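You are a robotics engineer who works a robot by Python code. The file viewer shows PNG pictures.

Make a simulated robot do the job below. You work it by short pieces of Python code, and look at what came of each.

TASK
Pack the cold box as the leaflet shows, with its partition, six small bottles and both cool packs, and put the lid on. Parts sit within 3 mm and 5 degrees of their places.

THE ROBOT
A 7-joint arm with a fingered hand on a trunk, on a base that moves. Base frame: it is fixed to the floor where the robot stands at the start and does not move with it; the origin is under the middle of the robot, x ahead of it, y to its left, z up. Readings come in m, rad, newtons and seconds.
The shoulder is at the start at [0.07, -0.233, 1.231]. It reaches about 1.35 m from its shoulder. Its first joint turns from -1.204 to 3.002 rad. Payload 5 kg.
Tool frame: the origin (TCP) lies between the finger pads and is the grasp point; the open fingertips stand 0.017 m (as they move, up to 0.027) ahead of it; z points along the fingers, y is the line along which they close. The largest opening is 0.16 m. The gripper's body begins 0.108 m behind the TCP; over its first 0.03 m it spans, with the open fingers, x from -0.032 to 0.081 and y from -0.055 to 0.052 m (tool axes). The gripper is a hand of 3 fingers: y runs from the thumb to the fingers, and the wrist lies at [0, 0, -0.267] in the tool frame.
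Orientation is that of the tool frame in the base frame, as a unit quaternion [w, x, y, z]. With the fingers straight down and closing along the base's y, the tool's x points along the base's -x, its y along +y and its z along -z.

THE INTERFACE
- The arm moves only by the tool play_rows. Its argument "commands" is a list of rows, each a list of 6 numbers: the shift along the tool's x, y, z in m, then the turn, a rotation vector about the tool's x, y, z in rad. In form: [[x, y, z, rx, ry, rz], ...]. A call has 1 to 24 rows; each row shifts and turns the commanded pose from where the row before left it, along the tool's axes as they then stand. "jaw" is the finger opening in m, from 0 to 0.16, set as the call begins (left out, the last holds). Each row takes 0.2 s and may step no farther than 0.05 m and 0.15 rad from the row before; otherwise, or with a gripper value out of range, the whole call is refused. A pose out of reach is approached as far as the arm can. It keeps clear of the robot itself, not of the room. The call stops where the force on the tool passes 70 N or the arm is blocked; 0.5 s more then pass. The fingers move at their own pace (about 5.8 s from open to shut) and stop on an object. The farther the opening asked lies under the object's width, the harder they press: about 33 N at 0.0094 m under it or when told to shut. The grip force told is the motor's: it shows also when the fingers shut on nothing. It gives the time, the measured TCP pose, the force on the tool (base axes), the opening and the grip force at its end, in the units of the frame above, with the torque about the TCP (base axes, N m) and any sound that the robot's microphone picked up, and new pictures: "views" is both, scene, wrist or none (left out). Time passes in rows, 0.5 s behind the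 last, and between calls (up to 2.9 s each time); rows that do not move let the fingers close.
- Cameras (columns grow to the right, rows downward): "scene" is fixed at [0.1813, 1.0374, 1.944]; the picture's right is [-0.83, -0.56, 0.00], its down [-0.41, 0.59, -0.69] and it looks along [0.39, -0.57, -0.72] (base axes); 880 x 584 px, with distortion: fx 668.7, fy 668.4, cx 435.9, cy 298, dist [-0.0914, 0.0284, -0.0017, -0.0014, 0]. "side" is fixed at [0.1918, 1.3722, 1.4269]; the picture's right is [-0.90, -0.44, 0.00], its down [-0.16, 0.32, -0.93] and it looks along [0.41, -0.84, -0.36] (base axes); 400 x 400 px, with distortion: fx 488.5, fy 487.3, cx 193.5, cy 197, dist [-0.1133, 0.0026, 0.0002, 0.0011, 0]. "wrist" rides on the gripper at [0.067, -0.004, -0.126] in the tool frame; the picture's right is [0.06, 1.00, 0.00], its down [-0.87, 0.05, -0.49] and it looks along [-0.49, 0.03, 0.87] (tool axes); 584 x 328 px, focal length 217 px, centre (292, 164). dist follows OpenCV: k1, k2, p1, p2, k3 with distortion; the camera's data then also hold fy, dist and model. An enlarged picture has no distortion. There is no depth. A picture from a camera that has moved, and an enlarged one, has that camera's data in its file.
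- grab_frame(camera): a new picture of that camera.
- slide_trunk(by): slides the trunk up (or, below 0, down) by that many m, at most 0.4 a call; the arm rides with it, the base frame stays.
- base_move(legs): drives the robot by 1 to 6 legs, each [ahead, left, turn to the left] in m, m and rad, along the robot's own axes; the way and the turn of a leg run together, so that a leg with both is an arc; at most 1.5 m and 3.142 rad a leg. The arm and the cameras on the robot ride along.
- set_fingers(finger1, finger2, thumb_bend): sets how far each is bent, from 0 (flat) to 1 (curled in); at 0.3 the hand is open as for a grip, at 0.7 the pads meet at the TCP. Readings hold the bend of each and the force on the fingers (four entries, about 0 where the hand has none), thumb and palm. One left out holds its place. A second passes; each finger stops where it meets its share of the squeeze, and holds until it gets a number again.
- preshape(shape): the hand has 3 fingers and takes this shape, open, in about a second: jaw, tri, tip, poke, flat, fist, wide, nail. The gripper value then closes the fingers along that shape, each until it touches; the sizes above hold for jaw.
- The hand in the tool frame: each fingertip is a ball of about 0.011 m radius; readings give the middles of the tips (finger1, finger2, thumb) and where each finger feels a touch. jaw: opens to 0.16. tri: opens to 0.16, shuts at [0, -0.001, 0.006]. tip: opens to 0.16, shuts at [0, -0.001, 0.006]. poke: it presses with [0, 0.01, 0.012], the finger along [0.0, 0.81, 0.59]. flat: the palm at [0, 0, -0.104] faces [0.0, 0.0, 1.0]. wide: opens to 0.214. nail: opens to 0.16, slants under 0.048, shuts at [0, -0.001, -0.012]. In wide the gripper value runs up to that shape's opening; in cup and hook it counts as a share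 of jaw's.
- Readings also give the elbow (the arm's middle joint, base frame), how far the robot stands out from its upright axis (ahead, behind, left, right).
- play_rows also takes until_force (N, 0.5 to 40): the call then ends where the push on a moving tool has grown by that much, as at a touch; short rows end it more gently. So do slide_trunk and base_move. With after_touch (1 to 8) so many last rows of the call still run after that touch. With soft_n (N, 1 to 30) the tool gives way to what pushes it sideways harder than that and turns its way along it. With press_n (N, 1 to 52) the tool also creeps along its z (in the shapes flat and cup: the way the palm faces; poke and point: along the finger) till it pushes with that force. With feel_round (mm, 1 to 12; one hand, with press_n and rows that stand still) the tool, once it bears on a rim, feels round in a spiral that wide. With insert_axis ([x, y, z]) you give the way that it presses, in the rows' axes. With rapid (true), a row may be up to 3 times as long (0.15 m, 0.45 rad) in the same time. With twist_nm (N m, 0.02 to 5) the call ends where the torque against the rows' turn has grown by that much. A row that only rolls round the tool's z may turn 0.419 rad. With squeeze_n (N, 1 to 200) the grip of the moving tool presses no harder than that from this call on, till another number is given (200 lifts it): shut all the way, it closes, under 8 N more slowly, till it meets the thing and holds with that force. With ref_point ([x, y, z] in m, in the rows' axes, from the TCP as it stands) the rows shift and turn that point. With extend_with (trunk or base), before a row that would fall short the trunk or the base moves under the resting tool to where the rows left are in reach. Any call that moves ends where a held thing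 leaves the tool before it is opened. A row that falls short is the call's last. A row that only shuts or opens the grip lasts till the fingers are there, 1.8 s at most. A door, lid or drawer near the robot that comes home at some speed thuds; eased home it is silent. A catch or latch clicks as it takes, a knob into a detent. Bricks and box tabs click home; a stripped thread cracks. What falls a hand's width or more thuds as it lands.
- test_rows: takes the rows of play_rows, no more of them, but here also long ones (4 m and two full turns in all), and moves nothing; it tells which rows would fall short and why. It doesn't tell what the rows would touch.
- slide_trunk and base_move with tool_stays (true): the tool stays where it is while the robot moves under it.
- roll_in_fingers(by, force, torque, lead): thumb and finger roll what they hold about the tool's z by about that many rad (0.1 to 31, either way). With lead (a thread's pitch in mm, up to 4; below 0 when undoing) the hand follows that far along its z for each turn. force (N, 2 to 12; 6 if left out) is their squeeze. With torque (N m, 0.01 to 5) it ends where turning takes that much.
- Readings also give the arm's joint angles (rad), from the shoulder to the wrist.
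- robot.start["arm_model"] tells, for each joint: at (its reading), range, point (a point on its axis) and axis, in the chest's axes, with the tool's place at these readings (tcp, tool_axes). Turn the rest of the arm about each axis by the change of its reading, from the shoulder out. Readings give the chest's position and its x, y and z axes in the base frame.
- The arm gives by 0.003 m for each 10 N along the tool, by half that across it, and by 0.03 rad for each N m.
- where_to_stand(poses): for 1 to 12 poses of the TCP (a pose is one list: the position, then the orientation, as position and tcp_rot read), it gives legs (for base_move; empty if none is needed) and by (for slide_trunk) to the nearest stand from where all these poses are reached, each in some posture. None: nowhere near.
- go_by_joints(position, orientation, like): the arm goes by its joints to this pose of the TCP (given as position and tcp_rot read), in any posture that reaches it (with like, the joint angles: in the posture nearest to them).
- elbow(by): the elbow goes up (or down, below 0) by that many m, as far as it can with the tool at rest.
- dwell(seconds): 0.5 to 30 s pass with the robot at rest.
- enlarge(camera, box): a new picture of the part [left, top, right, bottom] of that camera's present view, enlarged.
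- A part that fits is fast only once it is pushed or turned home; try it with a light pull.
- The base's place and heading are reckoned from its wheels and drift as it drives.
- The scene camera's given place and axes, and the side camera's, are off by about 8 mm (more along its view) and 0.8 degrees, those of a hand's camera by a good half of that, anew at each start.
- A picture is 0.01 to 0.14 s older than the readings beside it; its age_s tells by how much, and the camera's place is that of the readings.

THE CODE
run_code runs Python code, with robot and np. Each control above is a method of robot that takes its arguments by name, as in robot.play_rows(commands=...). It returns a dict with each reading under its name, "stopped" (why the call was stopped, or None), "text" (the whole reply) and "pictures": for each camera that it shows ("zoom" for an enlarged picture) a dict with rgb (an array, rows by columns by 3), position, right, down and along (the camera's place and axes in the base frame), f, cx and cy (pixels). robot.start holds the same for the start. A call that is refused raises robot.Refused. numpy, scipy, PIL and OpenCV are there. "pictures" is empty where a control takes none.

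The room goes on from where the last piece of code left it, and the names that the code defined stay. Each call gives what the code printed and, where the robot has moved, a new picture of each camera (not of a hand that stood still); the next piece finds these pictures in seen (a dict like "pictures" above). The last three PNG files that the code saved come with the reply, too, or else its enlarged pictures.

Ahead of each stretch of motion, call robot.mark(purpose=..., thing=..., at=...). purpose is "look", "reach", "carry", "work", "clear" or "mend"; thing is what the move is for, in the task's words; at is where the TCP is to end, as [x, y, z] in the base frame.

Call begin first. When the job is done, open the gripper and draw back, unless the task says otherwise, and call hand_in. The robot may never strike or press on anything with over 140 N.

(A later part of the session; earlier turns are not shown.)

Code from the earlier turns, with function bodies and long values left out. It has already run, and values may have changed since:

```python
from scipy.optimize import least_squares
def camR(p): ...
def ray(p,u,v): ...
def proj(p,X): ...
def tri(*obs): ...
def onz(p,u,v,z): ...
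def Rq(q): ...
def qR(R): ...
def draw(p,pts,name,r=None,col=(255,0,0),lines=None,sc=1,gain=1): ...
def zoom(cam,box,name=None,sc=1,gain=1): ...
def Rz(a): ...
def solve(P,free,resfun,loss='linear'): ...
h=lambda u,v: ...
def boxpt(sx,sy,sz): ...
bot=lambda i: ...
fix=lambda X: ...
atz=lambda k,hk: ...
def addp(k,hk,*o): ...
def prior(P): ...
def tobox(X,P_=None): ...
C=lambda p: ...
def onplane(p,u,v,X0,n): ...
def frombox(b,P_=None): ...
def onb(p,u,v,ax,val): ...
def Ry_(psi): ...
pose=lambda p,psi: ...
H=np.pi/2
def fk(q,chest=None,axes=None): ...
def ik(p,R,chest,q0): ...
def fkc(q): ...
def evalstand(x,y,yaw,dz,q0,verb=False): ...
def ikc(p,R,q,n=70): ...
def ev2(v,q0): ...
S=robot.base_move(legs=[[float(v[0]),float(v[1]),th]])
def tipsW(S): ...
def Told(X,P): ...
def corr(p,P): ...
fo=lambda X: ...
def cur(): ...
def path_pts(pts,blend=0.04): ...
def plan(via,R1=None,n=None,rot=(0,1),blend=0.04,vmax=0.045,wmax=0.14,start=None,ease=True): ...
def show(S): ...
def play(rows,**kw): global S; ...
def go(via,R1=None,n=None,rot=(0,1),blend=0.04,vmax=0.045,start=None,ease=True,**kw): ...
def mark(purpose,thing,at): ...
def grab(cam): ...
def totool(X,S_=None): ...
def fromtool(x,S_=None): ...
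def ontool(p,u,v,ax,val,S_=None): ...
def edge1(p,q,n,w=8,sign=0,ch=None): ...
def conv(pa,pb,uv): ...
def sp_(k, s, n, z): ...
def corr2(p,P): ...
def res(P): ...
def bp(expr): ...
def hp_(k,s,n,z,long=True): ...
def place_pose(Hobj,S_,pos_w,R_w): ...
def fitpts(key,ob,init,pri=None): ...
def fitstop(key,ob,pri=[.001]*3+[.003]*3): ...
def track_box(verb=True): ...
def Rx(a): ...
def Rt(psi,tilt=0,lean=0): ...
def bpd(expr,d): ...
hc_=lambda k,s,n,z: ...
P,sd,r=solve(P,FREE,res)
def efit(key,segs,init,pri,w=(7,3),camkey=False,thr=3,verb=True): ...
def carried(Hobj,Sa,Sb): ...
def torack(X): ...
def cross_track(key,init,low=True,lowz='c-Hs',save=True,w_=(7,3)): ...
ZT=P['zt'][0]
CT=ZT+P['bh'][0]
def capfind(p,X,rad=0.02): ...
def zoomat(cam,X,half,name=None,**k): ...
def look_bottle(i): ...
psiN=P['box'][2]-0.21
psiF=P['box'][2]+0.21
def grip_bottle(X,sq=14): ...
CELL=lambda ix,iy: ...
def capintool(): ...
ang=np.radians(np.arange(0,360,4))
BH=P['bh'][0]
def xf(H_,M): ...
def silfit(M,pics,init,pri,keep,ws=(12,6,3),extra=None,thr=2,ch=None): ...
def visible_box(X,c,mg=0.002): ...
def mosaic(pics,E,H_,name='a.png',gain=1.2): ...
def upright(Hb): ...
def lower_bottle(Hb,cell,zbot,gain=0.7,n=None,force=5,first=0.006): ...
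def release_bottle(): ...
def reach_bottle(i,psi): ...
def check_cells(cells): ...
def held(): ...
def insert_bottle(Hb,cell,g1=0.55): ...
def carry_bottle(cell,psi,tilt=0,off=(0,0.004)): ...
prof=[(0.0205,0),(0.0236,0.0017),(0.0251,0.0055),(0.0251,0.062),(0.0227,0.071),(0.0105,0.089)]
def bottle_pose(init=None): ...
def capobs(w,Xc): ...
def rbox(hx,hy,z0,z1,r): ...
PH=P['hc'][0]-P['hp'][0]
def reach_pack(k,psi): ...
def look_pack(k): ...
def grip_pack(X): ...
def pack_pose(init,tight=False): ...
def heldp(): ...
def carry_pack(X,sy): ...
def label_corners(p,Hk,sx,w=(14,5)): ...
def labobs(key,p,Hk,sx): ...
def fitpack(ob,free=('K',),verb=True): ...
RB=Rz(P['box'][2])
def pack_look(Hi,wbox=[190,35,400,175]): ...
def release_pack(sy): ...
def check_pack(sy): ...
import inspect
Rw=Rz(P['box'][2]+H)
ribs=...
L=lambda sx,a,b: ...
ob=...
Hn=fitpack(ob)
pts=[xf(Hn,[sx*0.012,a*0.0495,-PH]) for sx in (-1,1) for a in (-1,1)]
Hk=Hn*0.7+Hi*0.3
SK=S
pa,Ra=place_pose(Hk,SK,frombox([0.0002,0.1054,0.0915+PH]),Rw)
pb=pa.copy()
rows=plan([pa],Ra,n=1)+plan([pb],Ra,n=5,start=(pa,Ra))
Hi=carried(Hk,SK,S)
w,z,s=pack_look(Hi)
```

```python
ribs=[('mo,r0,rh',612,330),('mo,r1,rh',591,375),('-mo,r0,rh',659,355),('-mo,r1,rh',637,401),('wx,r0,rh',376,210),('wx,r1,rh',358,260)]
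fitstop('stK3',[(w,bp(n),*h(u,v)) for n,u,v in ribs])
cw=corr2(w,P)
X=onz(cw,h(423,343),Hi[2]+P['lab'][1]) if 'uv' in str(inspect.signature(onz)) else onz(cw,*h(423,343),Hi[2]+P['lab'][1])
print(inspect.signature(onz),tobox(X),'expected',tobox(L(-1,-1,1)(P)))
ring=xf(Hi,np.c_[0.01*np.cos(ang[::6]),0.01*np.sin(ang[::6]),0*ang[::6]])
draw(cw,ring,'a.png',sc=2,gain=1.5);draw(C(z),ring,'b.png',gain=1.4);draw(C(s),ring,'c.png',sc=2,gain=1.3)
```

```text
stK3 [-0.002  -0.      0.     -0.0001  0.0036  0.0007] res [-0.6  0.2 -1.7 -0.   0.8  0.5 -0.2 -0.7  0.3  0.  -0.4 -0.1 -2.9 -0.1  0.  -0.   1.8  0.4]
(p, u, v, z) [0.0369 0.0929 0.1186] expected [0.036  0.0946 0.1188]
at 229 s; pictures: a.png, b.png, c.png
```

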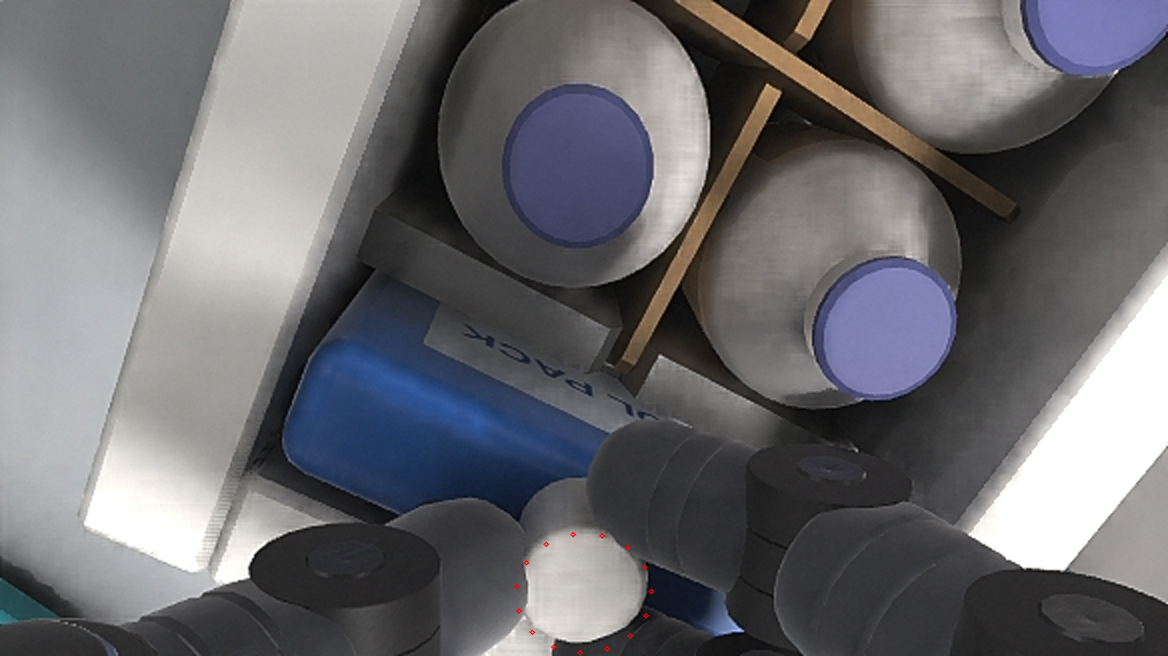

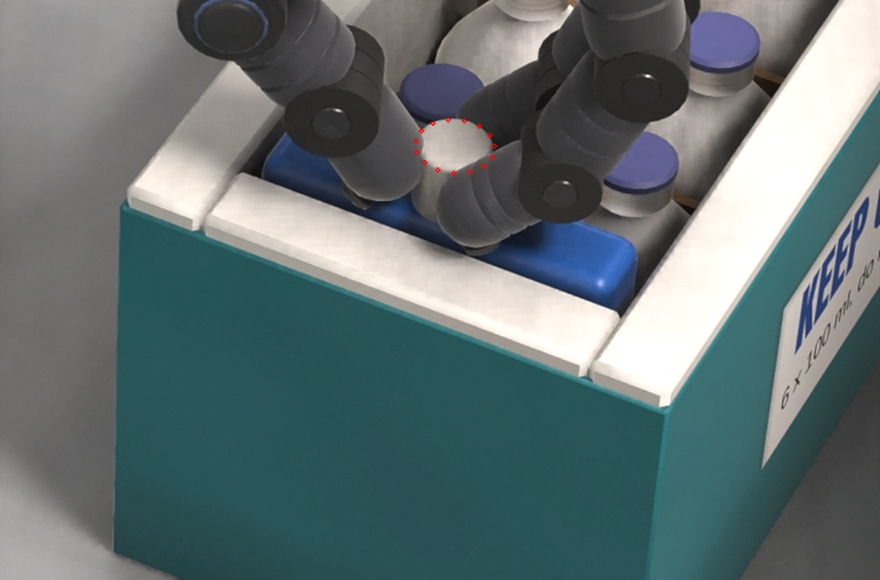

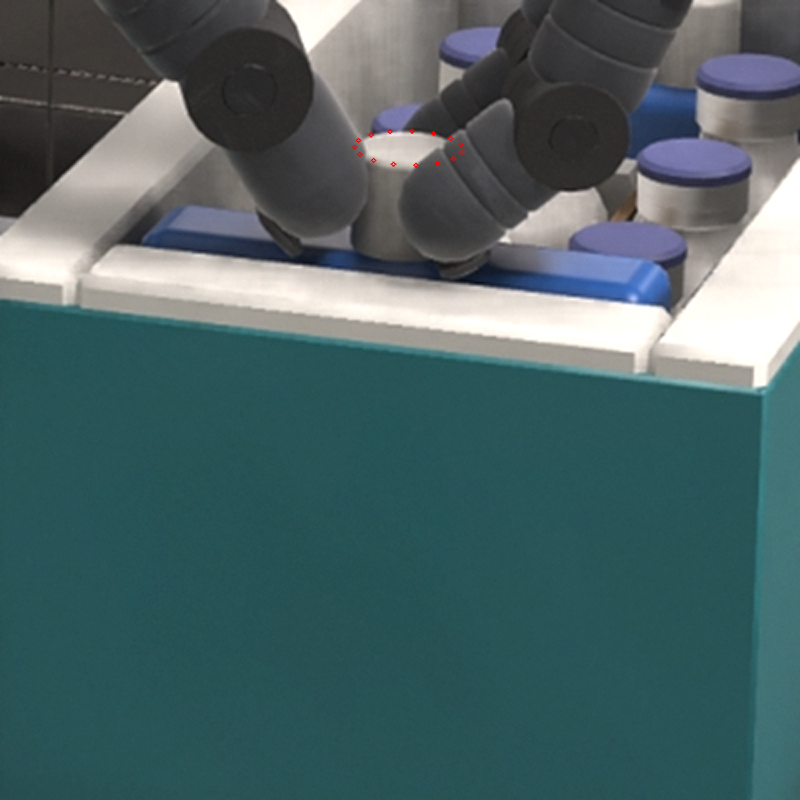

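```python
Hk=Hi.copy();SK=S
pb=cur()[0]+RB@[-0.0011,-0.0002,-0.003]
mark('carry','cool pack',pb)
go([pb],None,n=2,until_force=3)
Hi=carried(Hk,SK,S);print(tobox(S['position']))
w,z,s=pack_look(Hi)
```

```text
t 229.6 pos [0.6883, 0.094, 0.9754] psi 2.0639 z [-0.0017 -0.0106 -0.9999] F [-0.1, -0.9, -2.2] T [0.0, 0.01, 0.0] w 0.0074 gf 19.9 stop stopped in row 2: the force on the tool changed by as much as was asked; the commanded pose now lies on the row's line, as far along as the tool got
   tips [[0.0153, 0.0152, 0.006], [-0.0147, 0.0112, 0.0063], [0.0, -0.0141, 0.0037]] ff [11.5, 8.4, 0.0, 0.0, 20.7, 0.1] q [0.586, 2.255, -0.908, 2.239, -1.08, 0.304, -1.084]
   > touch: [[0.0083, 0.0115, 0.0064], [-0.0082, 0.0085, 0.0057], [0.0012, -0.0073, 0.0066]]
   > joints allow a turn about the tool's z of: [4.014, -1.92]
   > stopped in row 2: the force on the tool changed by as much as was asked; the commanded pose now lies on the row's line, as far along as the tool got
[0.0046 0.108  0.1539]
carried: top [0.0017 0.1045 0.1548] bottom [0.0022 0.1046 0.0509]
at 230 s; pictures: scene, wrist, side, a.png, b.png, c.png
```

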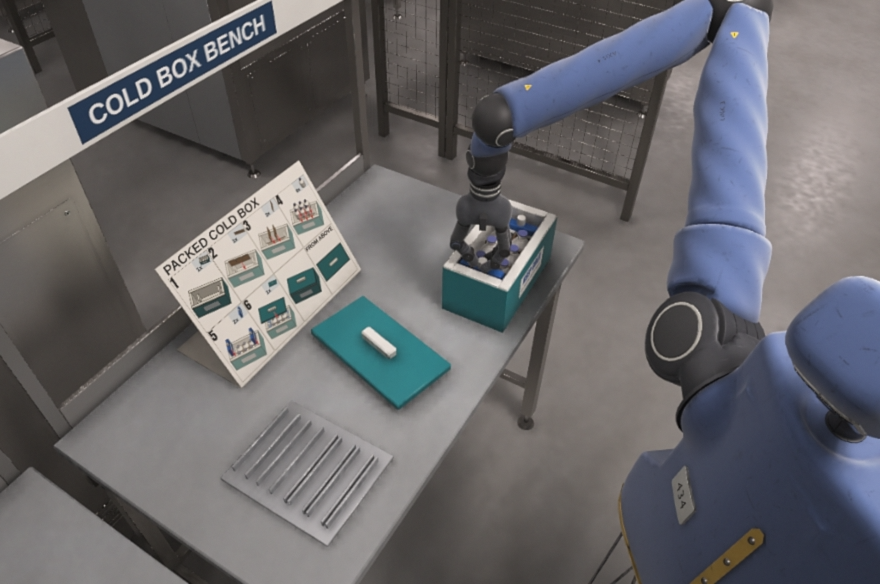

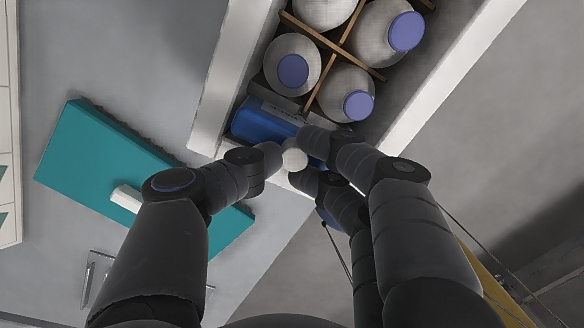

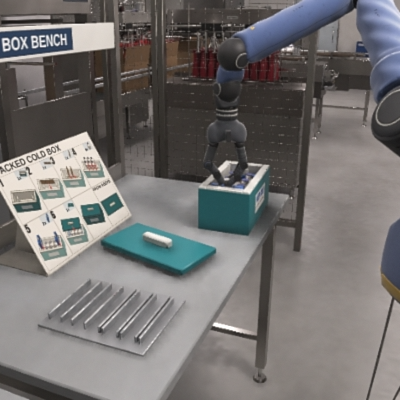

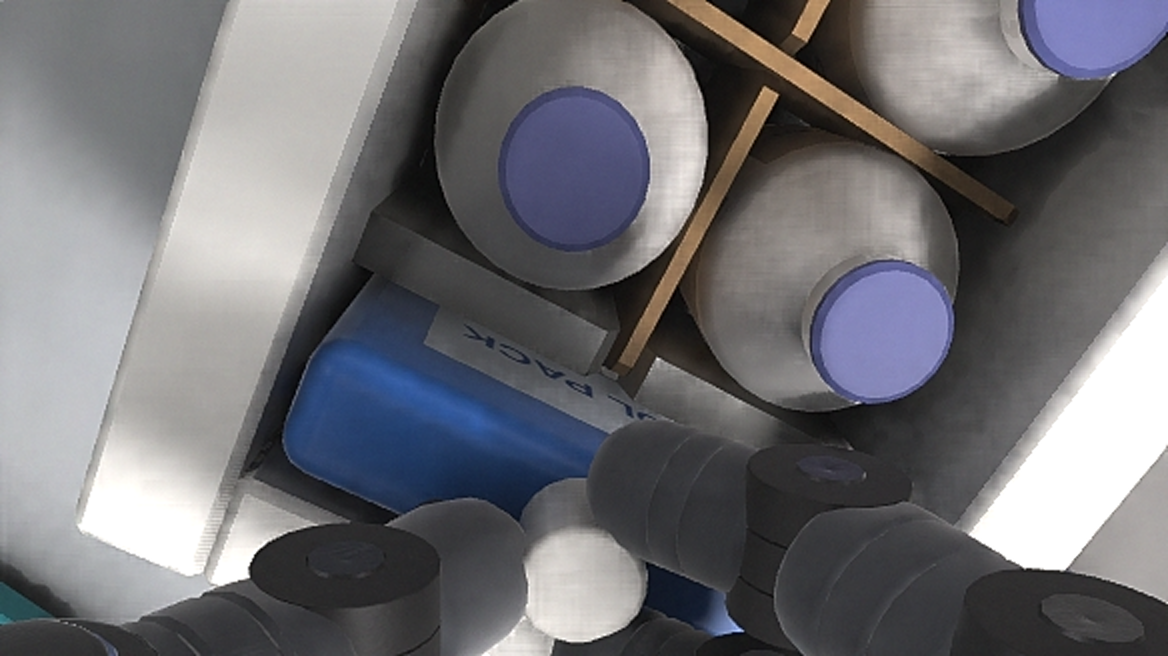

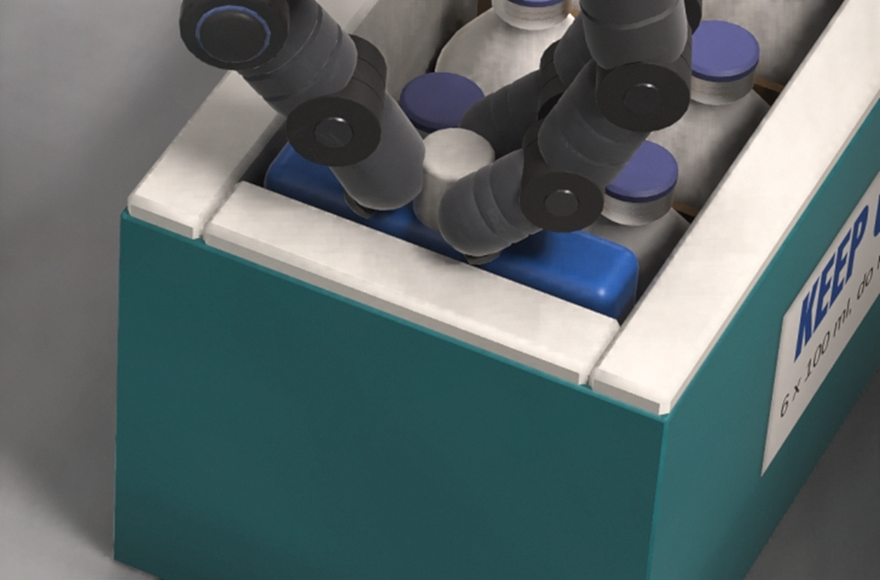

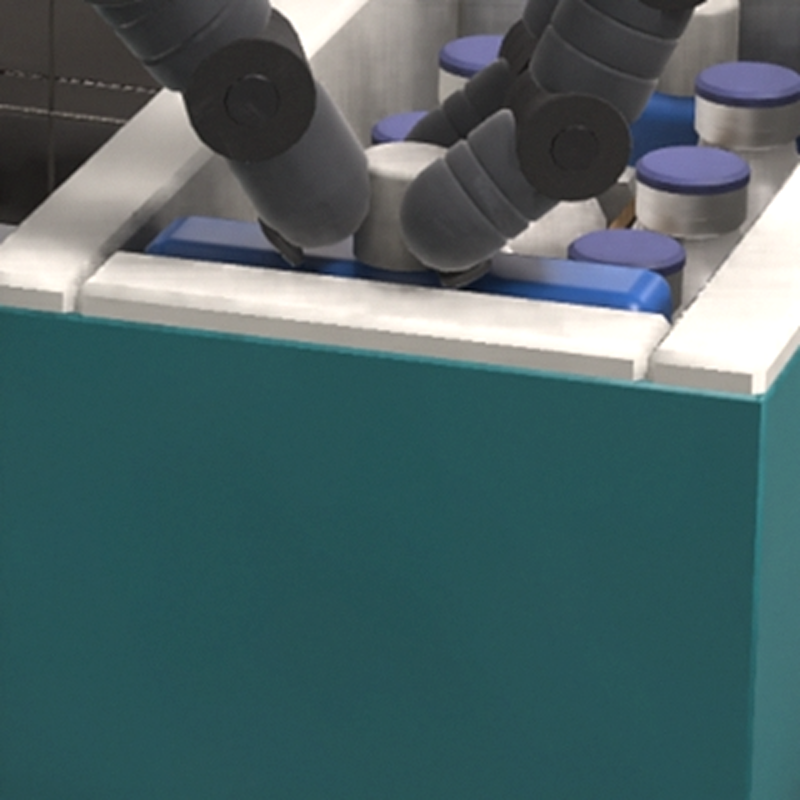

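```python
release_pack(1)
w,z,s=check_pack(1)
track_box()
```

```text
t 231.5 pos [0.6891, 0.0916, 0.9983] psi 2.0639 z [-0.001  -0.0134 -0.9999] F [0.2, 0.1, -0.2] T [0.02, 0.0, 0.02] w 0.0166 gf 0.0 stop None
   tips [[0.0158, 0.0196, 0.0055], [-0.0149, 0.0195, 0.0055], [-0.0001, -0.0204, 0.005]] ff [0.0, 0.1, 0.0, 0.0, 0.0, 0.1] q [0.586, 2.283, -0.876, 2.229, -1.098, 0.347, -1.098]
   > joints allow a turn about the tool's z of: [4.014, -1.92]
box [ 0.6931 -0.0141  0.0867] moved [0.0012 0.0001 0.0017] n 13 rms 0.37
at 232 s; pictures: scene, wrist, side, a.png, b.png, c.png
```

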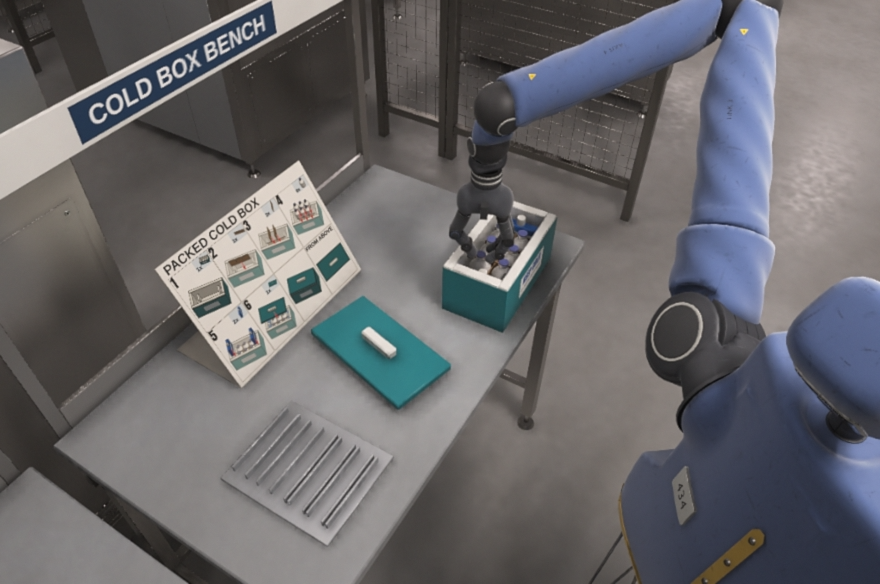

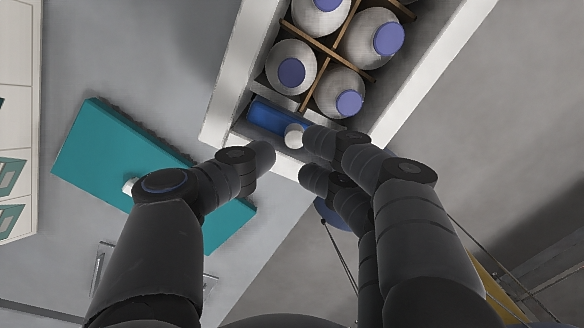

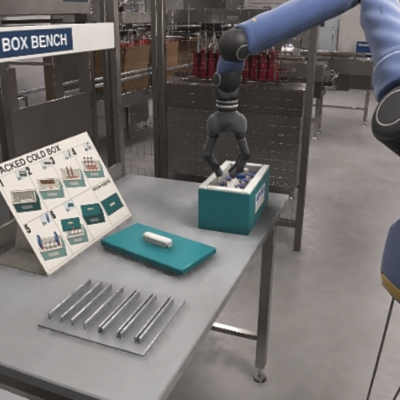

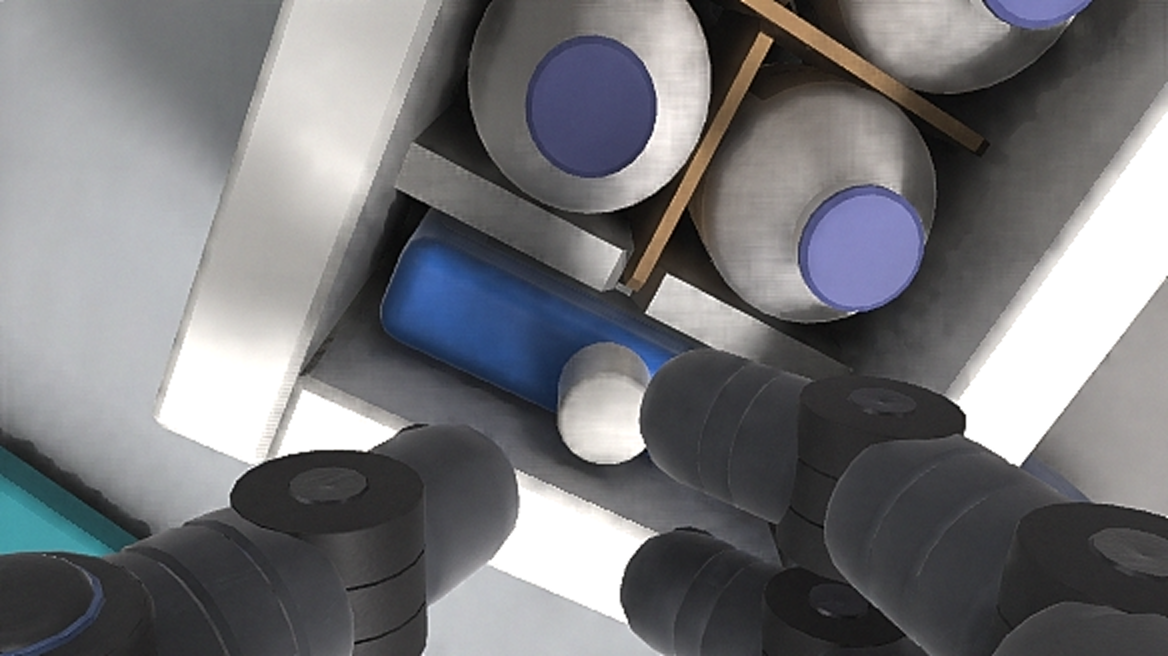

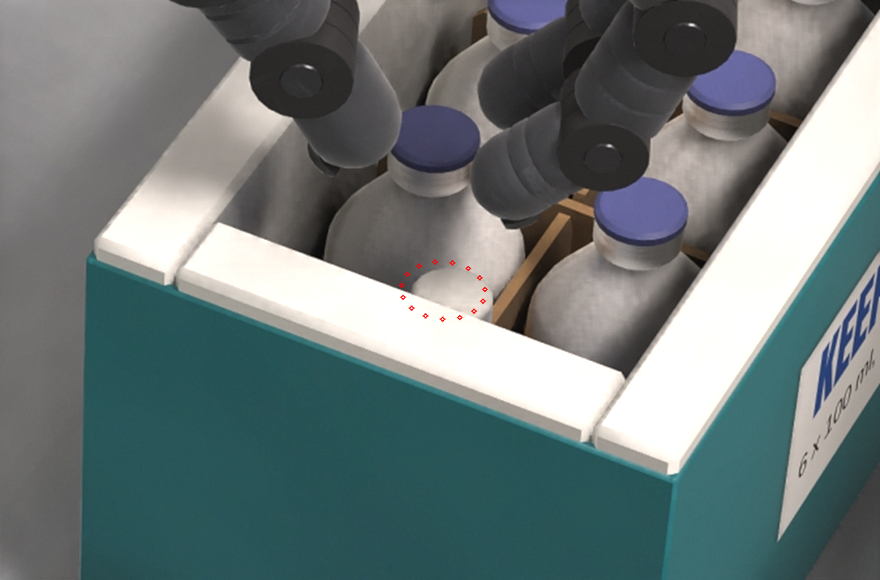

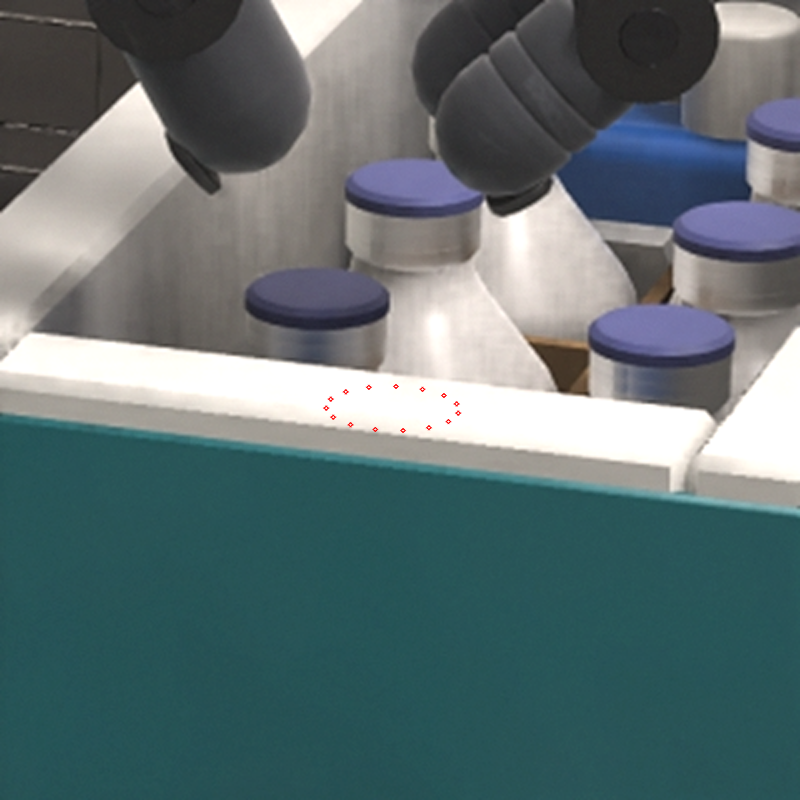

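```python
ribs=[('mo,r0,rh',624,249),('mo,r1,rh',603,291),('-mo,r0,rh',667,273),('-mo,r1,rh',645,313),('wx,r0,rh',413,142),('wx,r1,rh',396,187),('-wx,r0,rh',853,371)]
fitstop('stK4',[(w,bp(n),*h(u,v)) for n,u,v in ribs])
w2=zoom('wrist',[262,98,342,158]);w2['stop']='stK4'
X=frombox([0,0.1059,0.124]);ring=X+np.c_[0.0095*np.cos(ang[::6]),0.0095*np.sin(ang[::6]),0*ang[::6]]
ring2=ring-[0,0,0.019]
draw(corr2(w2,P),np.r_[ring,ring2,[bp(n)(P) for n,_,_ in ribs]],'a.png',sc=2,gain=1.4)
z2=zoomat('scene',X,0.03);draw(C(z2),ring,'b.png',gain=1.1)
```

```text
stK4 [-0.0006  0.0003 -0.0001  0.0005  0.0009  0.0013] res [-0.7  0.7 -0.5 -0.1  0.3  0.2  0.7 -0.  -0.3  0.4 -0.6  0.1  0.5 -1.1 -0.9  0.5 -0.1  0.3  0.5  0.6]
at 232 s; pictures: a.png, b.png
```

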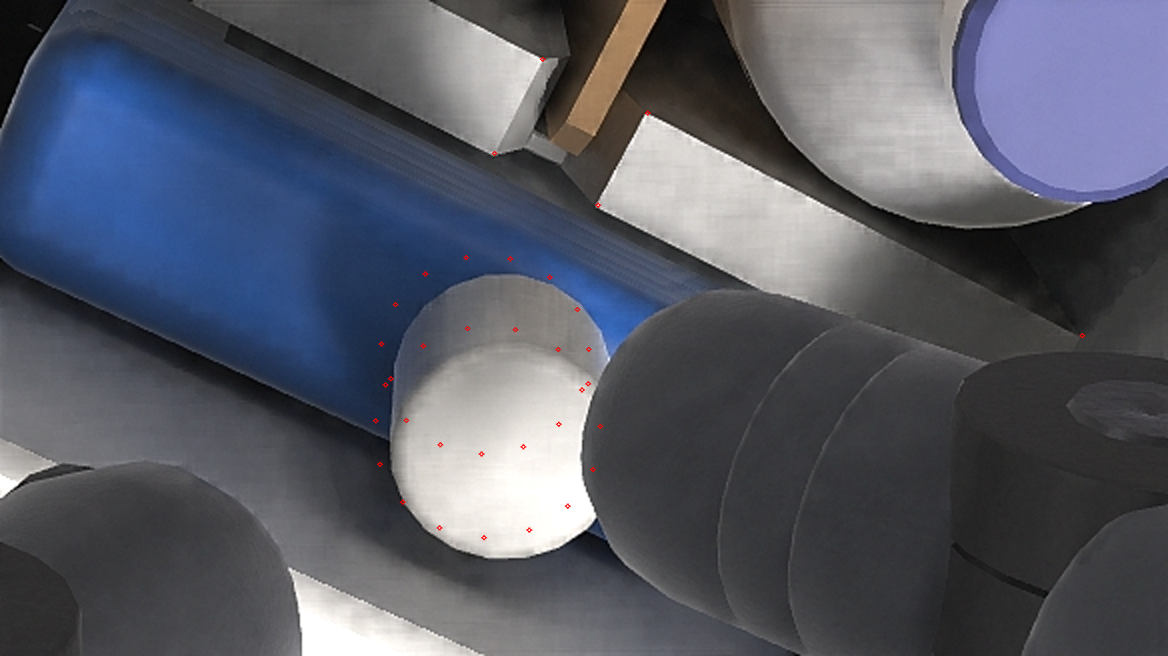

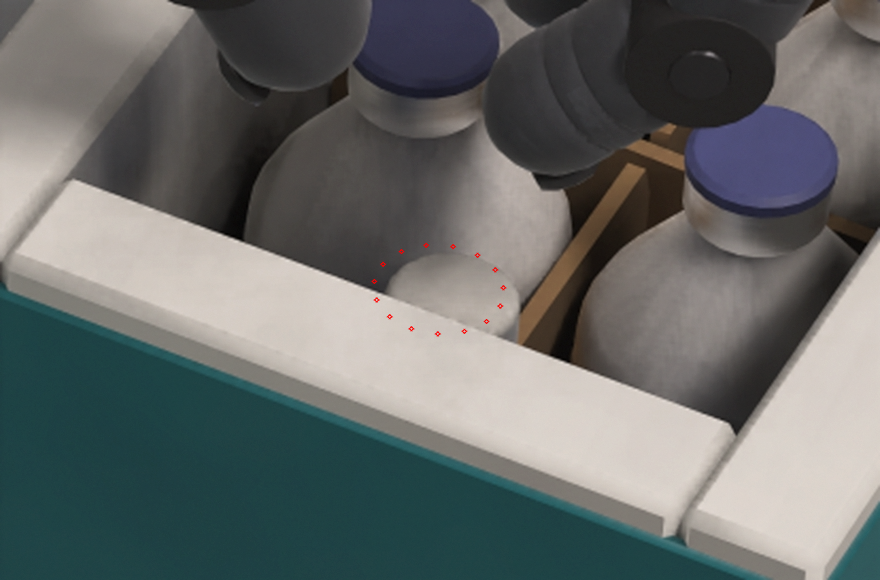

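```python
cw=corr2(w2,P)
def capfit(p,c,X0,sel,ww,free=2):
    x=np.r_[X0,0.0095]
    for w_ in ww:
        E=[]
        for a in np.linspace(0,2*np.pi,72,endpoint=False):
            for dz in (-0.0008,-0.019):
                m=np.array([np.cos(a),np.sin(a),0]);q=proj(c,x[:3]+x[3]*m+[0,0,dz])[0];q0=proj(c,x[:3]+[0,0,dz])[0]
                t=proj(c,x[:3]+x[3]*np.array([np.cos(a+.01),np.sin(a+.01),0])+[0,0,dz])[0]-q;n=np.array([t[1],-t[0]]);n/=np.linalg.norm(n)
                if n@(q-q0)<0:n=-n
                if not sel(np.degrees(np.arctan2(n[1],n[0])),dz): continue
                e,mag=edge1(p,q,n,w_,0,None)
                if e is not None and mag>2:E.append((m,dz,e,n))
        r=least_squares(lambda y:np.r_[[(proj(c,np.r_[y[:2],x[2]+dz]+y[2]*m)[0]-e)@n for m,dz,e,n in E],(y[2]-0.0096)/0.0002],[x[0],x[1],x[3]],x_scale=.001,loss='cauchy')
        x[[0,1,3]]=r.x
    return x,len(E),np.median(abs(r.fun))
for zz in (0.123,0.124,0.125):
    X0=frombox([-0.002,0.1066,zz])
    x,n,m=capfit(w2,cw,X0,lambda a,dz:(dz>-.01 and (45<a<=180)) or (dz<-.01 and -170<a<-25),(5.5,3.5));print('wrist',tobox(x[:3]),x[3],n,m)
    x,n,m=capfit(z2,C(z2),X0,lambda a,dz:(dz>-.01 and (-170<a<=5)),(6.5,4.5));print('scene',tobox(x[:3]),x[3],n,m)
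print(P['bi'],P['bs'])
draw(C(z2),[bp(n)(P) for n in ['wx,ey,rim','-wx,ey,rim','ex,ey,rim','-ex,ey,rim']],'c.png',gain=1.1)
check_cells([(ix,iy) for ix in (-1,1) for iy in (-1,0,1)])
```

```text
wrist [-0.0026  0.1073  0.123 ] 0.009889540384634141 56 0.1982978484370286
scene [-0.0019  0.105   0.123 ] 0.009730682617208759 35 0.5205868073541905
wrist [-0.0024  0.107   0.124 ] 0.009828641787228434 56 0.1882340118365219
scene [-0.0023  0.106   0.124 ] 0.009719673908268334 34 0.4308972471865491
wrist [-0.0022  0.1066  0.125 ] 0.009767558892870547 56 0.22833597834063377
scene [-0.0028  0.107   0.125 ] 0.009713480232809879 34 0.46699107397604545
[0.0542 0.0827 0.0925 0.0892 0.0055 0.0192 0.0524 0.1214 0.1347] [0.154  0.2839 0.1278]
(-1, -1) scene@z (array([ 0.0033, -0.0161,  0.1214]), 9737) tri (array([ 0.0045, -0.0256,  0.1131]), 888)
(-1, 0) scene@z (array([-0.002 ,  0.0019,  0.1214]), 1938) tri None
(-1, 1) scene@z (array([-0.0012, -0.0009,  0.1214]), 2392) tri (array([-0.0012, -0.0007,  0.1216]), 762)
(1, -1) scene@z (array([0.0079, 0.0045, 0.1214]), 279) tri None
(1, 0) scene@z (array([ 0.0007, -0.0025,  0.1214]), 1982) tri (array([-0.0001, -0.0015,  0.1223]), 568)
(1, 1) scene@z (array([-0.0017, -0.0004,  0.1214]), 2196) tri (array([-0.0013, -0.0022,  0.1196]), 338)
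at 232 s; pictures: c.png, b.png
```

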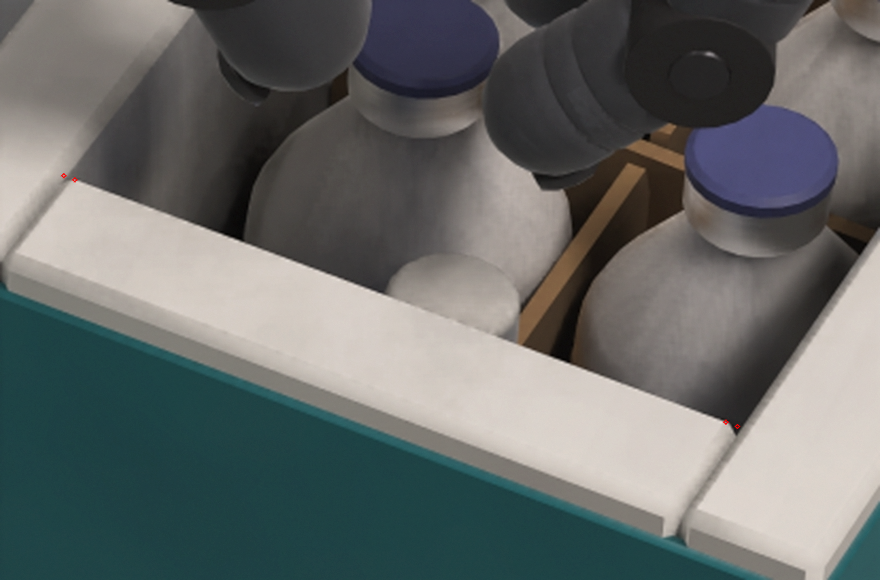

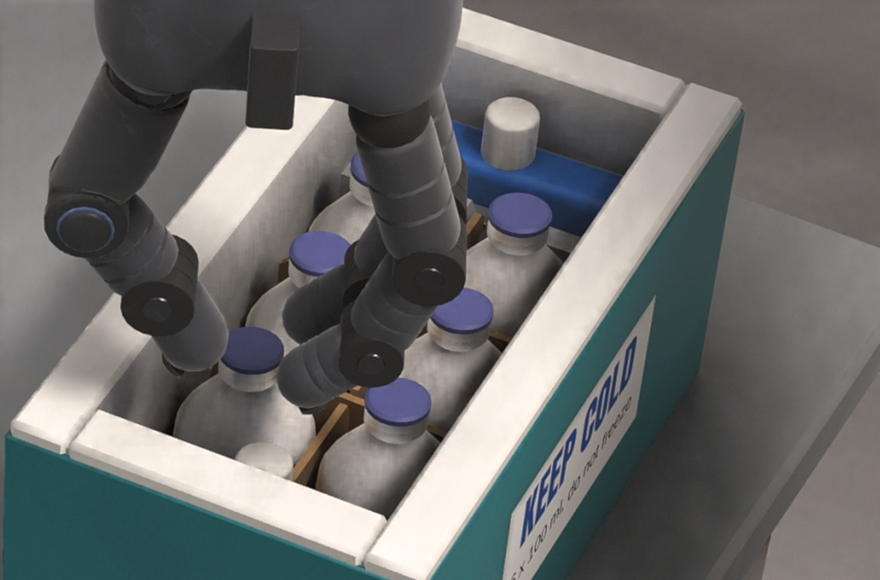

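```python
w3=zoom('wrist',[250,0,440,130],'a.png',sc=2,gain=1.3);w3['stop']='stK4'
for c in [(-1,0),(-1,1),(1,1)]:
    Xc=frombox(CELL(*c)+[0,0,0.1214]);o=capobs(w3,Xc);print(c,CELL(*c),tobox(onz(*o,Xc[2]))-CELL(*c))
Lc=np.mean([P[k] for k in ('l1','l2','l3','l4')],0);print([P[k] for k in ('l1','l2','l3','l4')])
zl=zoomat('scene',Lc,0.165,'b.png',gain=1.3);sl=zoomat('side',Lc,0.165,'c.png',sc=2,gain=1.3)
```

```text
(-1, 0) [-0.0278 -0.0005  0.    ] [-0.0016  0.0034  0.1214]
(-1, 1) [-0.0278  0.0559  0.    ] [-0.0017  0.0009  0.1214]
(1, 1) [0.028  0.0559 0.    ] [-0.0019  0.0017  0.1214]
[array([0.9162, 0.2197]), array([0.6427, 0.2761]), array([0.6733, 0.4209]), array([0.9467, 0.3658])]
Traceback (most recent call last):
  File "code89", line 5, in <module>
    zl=zoomat('scene',Lc,0.165,'b.png',gain=1.3);sl=zoomat('side',Lc,0.165,'c.png',sc=2,gain=1.3)
  File "code47", line 15, in zoomat
    c=C(base);q=proj(c,X)[0];r=half*base['f']/np.dot(np.array(X)-c['position'],c['along'])
                ~~~~^^^^^
  File "code4", line 14, in proj
    X=np.atleast_2d(np.array(X,float)); c=(X-p['position'])@camR(p).T
                                           ~^~~~~~~~~~~~~~
ValueError: operands could not be broadcast together with shapes (1,2) (3,)
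at 232 s; pictures: a.png
```

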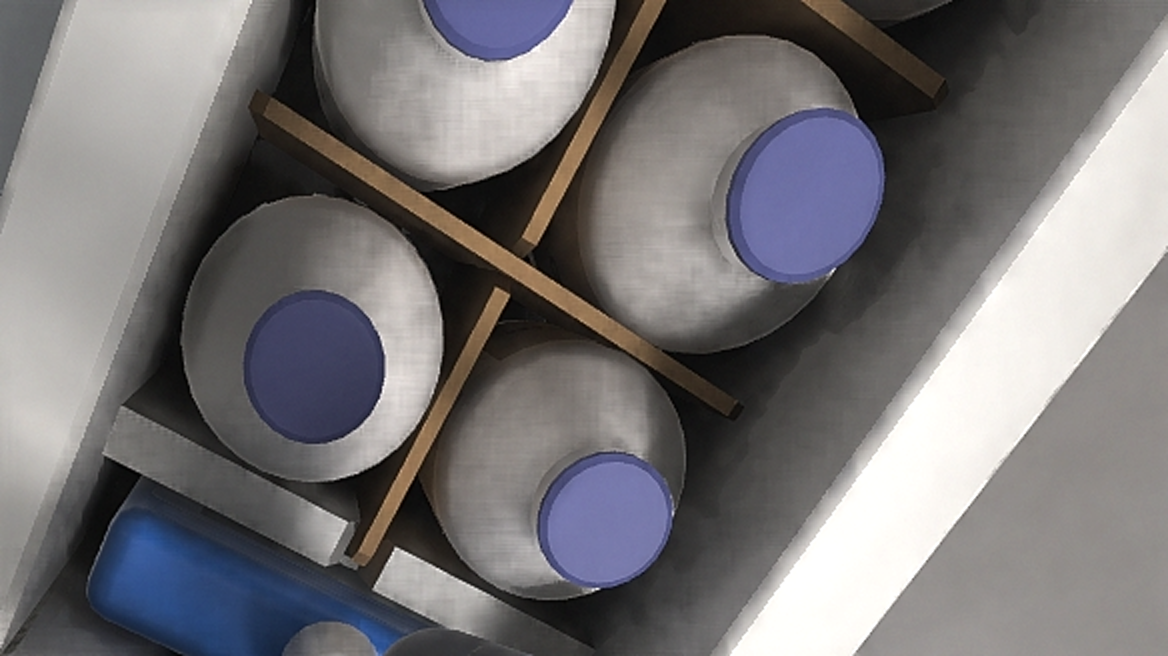

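```python
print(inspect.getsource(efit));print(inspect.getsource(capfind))
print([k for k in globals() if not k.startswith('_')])
print({k:v for k,v in P.items()})
cw=corr2(w3,P)
for nm,u,v in [('c2 end -x a',743,406),('c2 end -x b',735,418),('c2 end +x a',272,96),('c2 end +x b',262,116),('c1 end a',946,81),('c1 end b',934,101),('long end a',357,556),('long end b',370,563),('slot a',498,287),('slot b',511,294),('slot c',523,235),('slot d',538,244)]:
    print(nm,tobox(onz(cw,*h(u,v),ZT+0.0892)),tobox(onz(cw,*h(u,v),ZT+0.083)))
```

```text
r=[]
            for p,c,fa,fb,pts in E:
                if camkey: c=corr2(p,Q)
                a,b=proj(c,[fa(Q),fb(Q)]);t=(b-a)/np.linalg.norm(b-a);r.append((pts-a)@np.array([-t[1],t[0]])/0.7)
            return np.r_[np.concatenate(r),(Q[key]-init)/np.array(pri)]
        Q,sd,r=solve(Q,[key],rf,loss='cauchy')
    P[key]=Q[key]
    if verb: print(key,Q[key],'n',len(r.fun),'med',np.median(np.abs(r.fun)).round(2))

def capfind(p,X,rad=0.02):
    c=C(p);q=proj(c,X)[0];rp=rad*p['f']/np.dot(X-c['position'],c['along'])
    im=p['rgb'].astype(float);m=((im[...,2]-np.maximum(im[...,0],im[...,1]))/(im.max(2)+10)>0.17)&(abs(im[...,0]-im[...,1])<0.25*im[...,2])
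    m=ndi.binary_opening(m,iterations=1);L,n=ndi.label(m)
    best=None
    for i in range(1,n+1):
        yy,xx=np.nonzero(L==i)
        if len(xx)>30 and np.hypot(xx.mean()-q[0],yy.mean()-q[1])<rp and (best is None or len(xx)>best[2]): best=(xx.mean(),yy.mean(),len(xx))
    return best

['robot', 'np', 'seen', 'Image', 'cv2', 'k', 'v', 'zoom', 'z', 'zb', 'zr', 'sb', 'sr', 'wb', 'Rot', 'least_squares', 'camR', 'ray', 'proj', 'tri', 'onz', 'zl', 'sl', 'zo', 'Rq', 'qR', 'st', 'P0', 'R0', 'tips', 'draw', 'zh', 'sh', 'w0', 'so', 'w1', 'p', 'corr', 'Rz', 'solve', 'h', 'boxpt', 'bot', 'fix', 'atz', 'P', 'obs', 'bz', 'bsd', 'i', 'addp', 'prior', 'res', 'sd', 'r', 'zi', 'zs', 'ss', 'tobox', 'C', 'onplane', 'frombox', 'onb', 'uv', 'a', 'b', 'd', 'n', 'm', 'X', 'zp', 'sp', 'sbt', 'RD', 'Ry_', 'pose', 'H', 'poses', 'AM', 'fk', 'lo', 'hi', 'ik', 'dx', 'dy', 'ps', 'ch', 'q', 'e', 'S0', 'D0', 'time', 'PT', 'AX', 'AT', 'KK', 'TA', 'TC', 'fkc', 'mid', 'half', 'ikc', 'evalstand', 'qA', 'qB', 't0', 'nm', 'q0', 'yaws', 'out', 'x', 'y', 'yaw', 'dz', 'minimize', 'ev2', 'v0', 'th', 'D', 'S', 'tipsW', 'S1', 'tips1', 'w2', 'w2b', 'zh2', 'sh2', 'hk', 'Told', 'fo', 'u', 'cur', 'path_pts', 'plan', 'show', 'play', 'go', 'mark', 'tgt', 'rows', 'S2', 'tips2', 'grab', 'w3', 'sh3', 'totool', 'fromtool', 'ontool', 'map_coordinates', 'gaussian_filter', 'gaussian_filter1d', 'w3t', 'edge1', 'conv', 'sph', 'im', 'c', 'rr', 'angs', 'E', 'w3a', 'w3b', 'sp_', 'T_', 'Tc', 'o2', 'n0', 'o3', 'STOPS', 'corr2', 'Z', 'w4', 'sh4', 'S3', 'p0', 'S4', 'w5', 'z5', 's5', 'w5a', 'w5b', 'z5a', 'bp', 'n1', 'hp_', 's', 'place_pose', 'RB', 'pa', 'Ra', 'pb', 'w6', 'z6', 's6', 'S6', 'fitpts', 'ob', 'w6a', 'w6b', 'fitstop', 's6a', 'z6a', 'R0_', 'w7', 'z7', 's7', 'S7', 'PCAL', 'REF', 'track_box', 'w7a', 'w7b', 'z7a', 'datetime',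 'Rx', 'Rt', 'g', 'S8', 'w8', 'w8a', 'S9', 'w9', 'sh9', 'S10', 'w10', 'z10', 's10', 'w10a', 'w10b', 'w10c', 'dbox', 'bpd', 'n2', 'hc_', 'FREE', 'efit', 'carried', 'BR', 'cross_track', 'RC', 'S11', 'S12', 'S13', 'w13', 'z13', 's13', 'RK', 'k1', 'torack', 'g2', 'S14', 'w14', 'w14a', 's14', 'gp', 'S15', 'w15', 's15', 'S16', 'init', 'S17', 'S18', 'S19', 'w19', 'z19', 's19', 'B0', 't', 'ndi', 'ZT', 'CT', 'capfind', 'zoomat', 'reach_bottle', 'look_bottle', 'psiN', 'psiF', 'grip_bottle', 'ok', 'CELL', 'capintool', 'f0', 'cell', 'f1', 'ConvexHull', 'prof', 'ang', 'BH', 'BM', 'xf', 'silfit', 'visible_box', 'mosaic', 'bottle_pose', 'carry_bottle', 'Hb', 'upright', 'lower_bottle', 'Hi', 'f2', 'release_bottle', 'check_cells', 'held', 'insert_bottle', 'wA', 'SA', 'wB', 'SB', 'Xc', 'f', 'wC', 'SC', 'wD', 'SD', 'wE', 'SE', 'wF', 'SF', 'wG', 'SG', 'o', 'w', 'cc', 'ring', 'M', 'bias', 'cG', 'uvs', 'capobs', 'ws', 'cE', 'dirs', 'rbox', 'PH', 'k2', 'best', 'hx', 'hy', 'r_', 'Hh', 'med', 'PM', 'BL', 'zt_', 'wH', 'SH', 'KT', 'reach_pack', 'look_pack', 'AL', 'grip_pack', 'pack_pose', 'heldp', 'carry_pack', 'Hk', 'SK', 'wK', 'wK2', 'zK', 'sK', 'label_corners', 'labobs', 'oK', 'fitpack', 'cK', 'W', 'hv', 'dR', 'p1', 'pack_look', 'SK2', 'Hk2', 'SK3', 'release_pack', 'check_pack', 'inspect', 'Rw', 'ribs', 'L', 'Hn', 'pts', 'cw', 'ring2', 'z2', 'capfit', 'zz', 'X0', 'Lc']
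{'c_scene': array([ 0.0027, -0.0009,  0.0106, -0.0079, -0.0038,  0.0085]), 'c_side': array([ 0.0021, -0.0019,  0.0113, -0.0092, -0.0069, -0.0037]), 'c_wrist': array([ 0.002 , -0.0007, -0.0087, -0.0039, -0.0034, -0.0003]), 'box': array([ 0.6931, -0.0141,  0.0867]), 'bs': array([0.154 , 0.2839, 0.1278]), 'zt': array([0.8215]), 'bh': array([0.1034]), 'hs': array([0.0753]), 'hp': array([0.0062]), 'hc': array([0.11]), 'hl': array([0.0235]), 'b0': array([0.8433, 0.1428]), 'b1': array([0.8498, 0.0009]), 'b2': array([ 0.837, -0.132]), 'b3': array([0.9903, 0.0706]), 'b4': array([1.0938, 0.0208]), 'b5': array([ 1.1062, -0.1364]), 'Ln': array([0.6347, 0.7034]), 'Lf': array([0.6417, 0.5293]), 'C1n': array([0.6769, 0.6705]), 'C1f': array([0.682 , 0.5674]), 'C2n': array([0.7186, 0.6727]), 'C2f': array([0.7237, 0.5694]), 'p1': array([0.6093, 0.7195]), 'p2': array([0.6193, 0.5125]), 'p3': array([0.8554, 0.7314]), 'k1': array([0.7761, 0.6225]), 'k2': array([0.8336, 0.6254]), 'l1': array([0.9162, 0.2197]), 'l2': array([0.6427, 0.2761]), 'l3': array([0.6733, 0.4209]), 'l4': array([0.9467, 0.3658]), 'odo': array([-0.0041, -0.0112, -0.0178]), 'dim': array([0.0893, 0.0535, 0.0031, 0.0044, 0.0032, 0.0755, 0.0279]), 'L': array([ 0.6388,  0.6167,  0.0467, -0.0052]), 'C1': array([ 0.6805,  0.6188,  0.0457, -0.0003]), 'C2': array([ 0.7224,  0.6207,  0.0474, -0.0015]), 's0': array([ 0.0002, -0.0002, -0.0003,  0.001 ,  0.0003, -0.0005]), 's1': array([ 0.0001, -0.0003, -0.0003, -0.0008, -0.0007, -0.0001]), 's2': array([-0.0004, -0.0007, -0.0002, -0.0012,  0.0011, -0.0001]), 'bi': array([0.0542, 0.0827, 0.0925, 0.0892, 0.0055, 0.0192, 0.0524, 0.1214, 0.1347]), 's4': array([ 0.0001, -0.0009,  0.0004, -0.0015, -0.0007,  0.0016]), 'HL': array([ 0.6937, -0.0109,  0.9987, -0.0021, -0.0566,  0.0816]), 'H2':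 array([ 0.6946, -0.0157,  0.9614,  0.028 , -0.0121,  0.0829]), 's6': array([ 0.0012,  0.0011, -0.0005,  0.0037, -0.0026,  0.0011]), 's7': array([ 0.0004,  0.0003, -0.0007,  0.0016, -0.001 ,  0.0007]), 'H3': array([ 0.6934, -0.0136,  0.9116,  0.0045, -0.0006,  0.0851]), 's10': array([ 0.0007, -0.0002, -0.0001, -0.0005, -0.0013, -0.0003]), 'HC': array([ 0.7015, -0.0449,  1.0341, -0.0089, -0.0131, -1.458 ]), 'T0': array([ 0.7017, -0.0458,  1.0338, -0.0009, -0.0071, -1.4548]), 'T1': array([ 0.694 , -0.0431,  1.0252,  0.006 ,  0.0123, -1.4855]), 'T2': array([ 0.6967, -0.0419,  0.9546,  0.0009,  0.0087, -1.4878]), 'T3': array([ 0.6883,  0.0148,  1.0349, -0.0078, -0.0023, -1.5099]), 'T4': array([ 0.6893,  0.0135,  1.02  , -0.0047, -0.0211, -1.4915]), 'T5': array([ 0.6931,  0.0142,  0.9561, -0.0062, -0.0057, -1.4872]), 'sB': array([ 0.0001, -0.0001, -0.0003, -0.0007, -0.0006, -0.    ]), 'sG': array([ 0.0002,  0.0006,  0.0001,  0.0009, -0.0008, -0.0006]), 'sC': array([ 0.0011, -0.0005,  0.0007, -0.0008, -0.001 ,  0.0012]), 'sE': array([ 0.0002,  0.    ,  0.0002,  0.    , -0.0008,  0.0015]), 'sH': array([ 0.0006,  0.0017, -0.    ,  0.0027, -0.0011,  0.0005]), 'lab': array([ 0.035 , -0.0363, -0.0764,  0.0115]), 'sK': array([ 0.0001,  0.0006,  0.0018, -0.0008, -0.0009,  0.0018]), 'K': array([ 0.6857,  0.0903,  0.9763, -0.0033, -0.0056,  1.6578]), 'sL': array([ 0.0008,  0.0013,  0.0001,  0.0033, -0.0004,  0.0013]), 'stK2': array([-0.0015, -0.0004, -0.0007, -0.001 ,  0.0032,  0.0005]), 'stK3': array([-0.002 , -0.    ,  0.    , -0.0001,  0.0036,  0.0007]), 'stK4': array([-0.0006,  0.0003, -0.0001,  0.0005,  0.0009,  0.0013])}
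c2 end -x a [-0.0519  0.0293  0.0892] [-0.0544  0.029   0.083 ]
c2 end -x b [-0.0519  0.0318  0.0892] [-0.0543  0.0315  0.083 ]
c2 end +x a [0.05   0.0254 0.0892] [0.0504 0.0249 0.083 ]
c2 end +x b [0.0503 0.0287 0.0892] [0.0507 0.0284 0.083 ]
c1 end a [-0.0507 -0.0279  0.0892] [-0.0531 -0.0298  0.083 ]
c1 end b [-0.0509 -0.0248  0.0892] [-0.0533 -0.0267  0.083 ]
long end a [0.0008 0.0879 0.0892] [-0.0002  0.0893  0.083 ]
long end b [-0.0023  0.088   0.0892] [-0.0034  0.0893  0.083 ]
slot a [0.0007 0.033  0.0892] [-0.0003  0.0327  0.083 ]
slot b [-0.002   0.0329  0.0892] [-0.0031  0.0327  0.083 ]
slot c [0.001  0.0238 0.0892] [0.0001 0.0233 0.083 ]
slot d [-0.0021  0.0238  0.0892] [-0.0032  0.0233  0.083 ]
at 232 s; pictures: none, as the robot has not moved
```

```python
print(prof,BH,psiN,psiF,CT)
for k in 'ABCDEFGH':
    s_=globals()['S'+k];R=Rq(s_['tcp_rot']);print(k,tobox(s_['position']),np.arctan2(-R[0,1],R[1,1]),s_['gripper_width'])
```

```text
[(0.0205, 0), (0.0236, 0.0017), (0.0251, 0.0055), (0.0251, 0.062), (0.0227, 0.071), (0.0105, 0.089)] 0.10337892887916933 -0.12405231597422721 0.29594768402577276 0.924876063785221
A [-0.0296  0.0558  0.2436] -0.12603711630600758 0.0116
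B [ 0.0252 -0.0581  0.2505] 0.2951272460750184 0.0103
C [ 0.0315 -0.0591  0.1215] 0.2947132967606832 0.0108
D [ 0.0291 -0.0049  0.2443] 0.2990658314102686 0.0125
E [ 0.028  -0.0037  0.1248] 0.29898089653097304 0.0126
F [0.0312 0.0537 0.246 ] 0.2911381306252315 0.0119
G [0.0277 0.0523 0.1264] 0.28901531008768805 0.0119
H [0.0275 0.0509 0.1534] 0.28904973649122734 0.0261
at 232 s; pictures: none, as the robot has not moved
```

```python
RB=Rz(P['box'][2])
R=Rt(psiN);Xb=frombox([-0.029,0.0027,0.1226]);g=Xb-R@[0,0.003,0]
pre=g+[0,0,0.033];p0,_=cur()
rows=plan([np.r_[pre[:2],p0[2]+0.003],pre],R,rot=(0,0.92),blend=0.02,ease=False)
print(len(rows),robot.test_rows(commands=rows)['text'][:300])
mark('mend','small bottle',g)
play(rows,jaw=0.025)
print(tobox(S['position']),tobox(pre))
w=zoom('wrist',[170,40,410,200],'a.png',sc=2,gain=1.4);wM=w;SM=S
```

```text
17 every row is in reach
fingertips at the last pose, as now bent (base frame): [[0.649, 0.002, 0.971], [0.678, -0.001, 0.971], [0.659, -0.038, 0.972]]
t 235.4 pos [0.6607, -0.019, 0.9768] psi -0.1281 z [-0.0017  0.0041 -1.    ] F [0.7, 0.3, 0.5] T [-0.01, 0.01, 0.03] w 0.0237 gf 0.0 stop None
   tips [[0.0145, 0.0229, 0.007], [-0.0147, 0.0231, 0.0063], [0.0001, -0.025, 0.0051]] ff [0.1, 0.1, 0.0, 0.0, 0.0, 0.0] q [0.82, 2.337, -1.148, 2.152, -1.154, 0.318, 0.834]
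   > joints allow a turn about the tool's z of: [2.094, -3.84]
[-0.0327 -0.0021  0.1553] [-0.0296 -0.0002  0.1556]
at 235 s; pictures: scene, wrist, side, a.png
```

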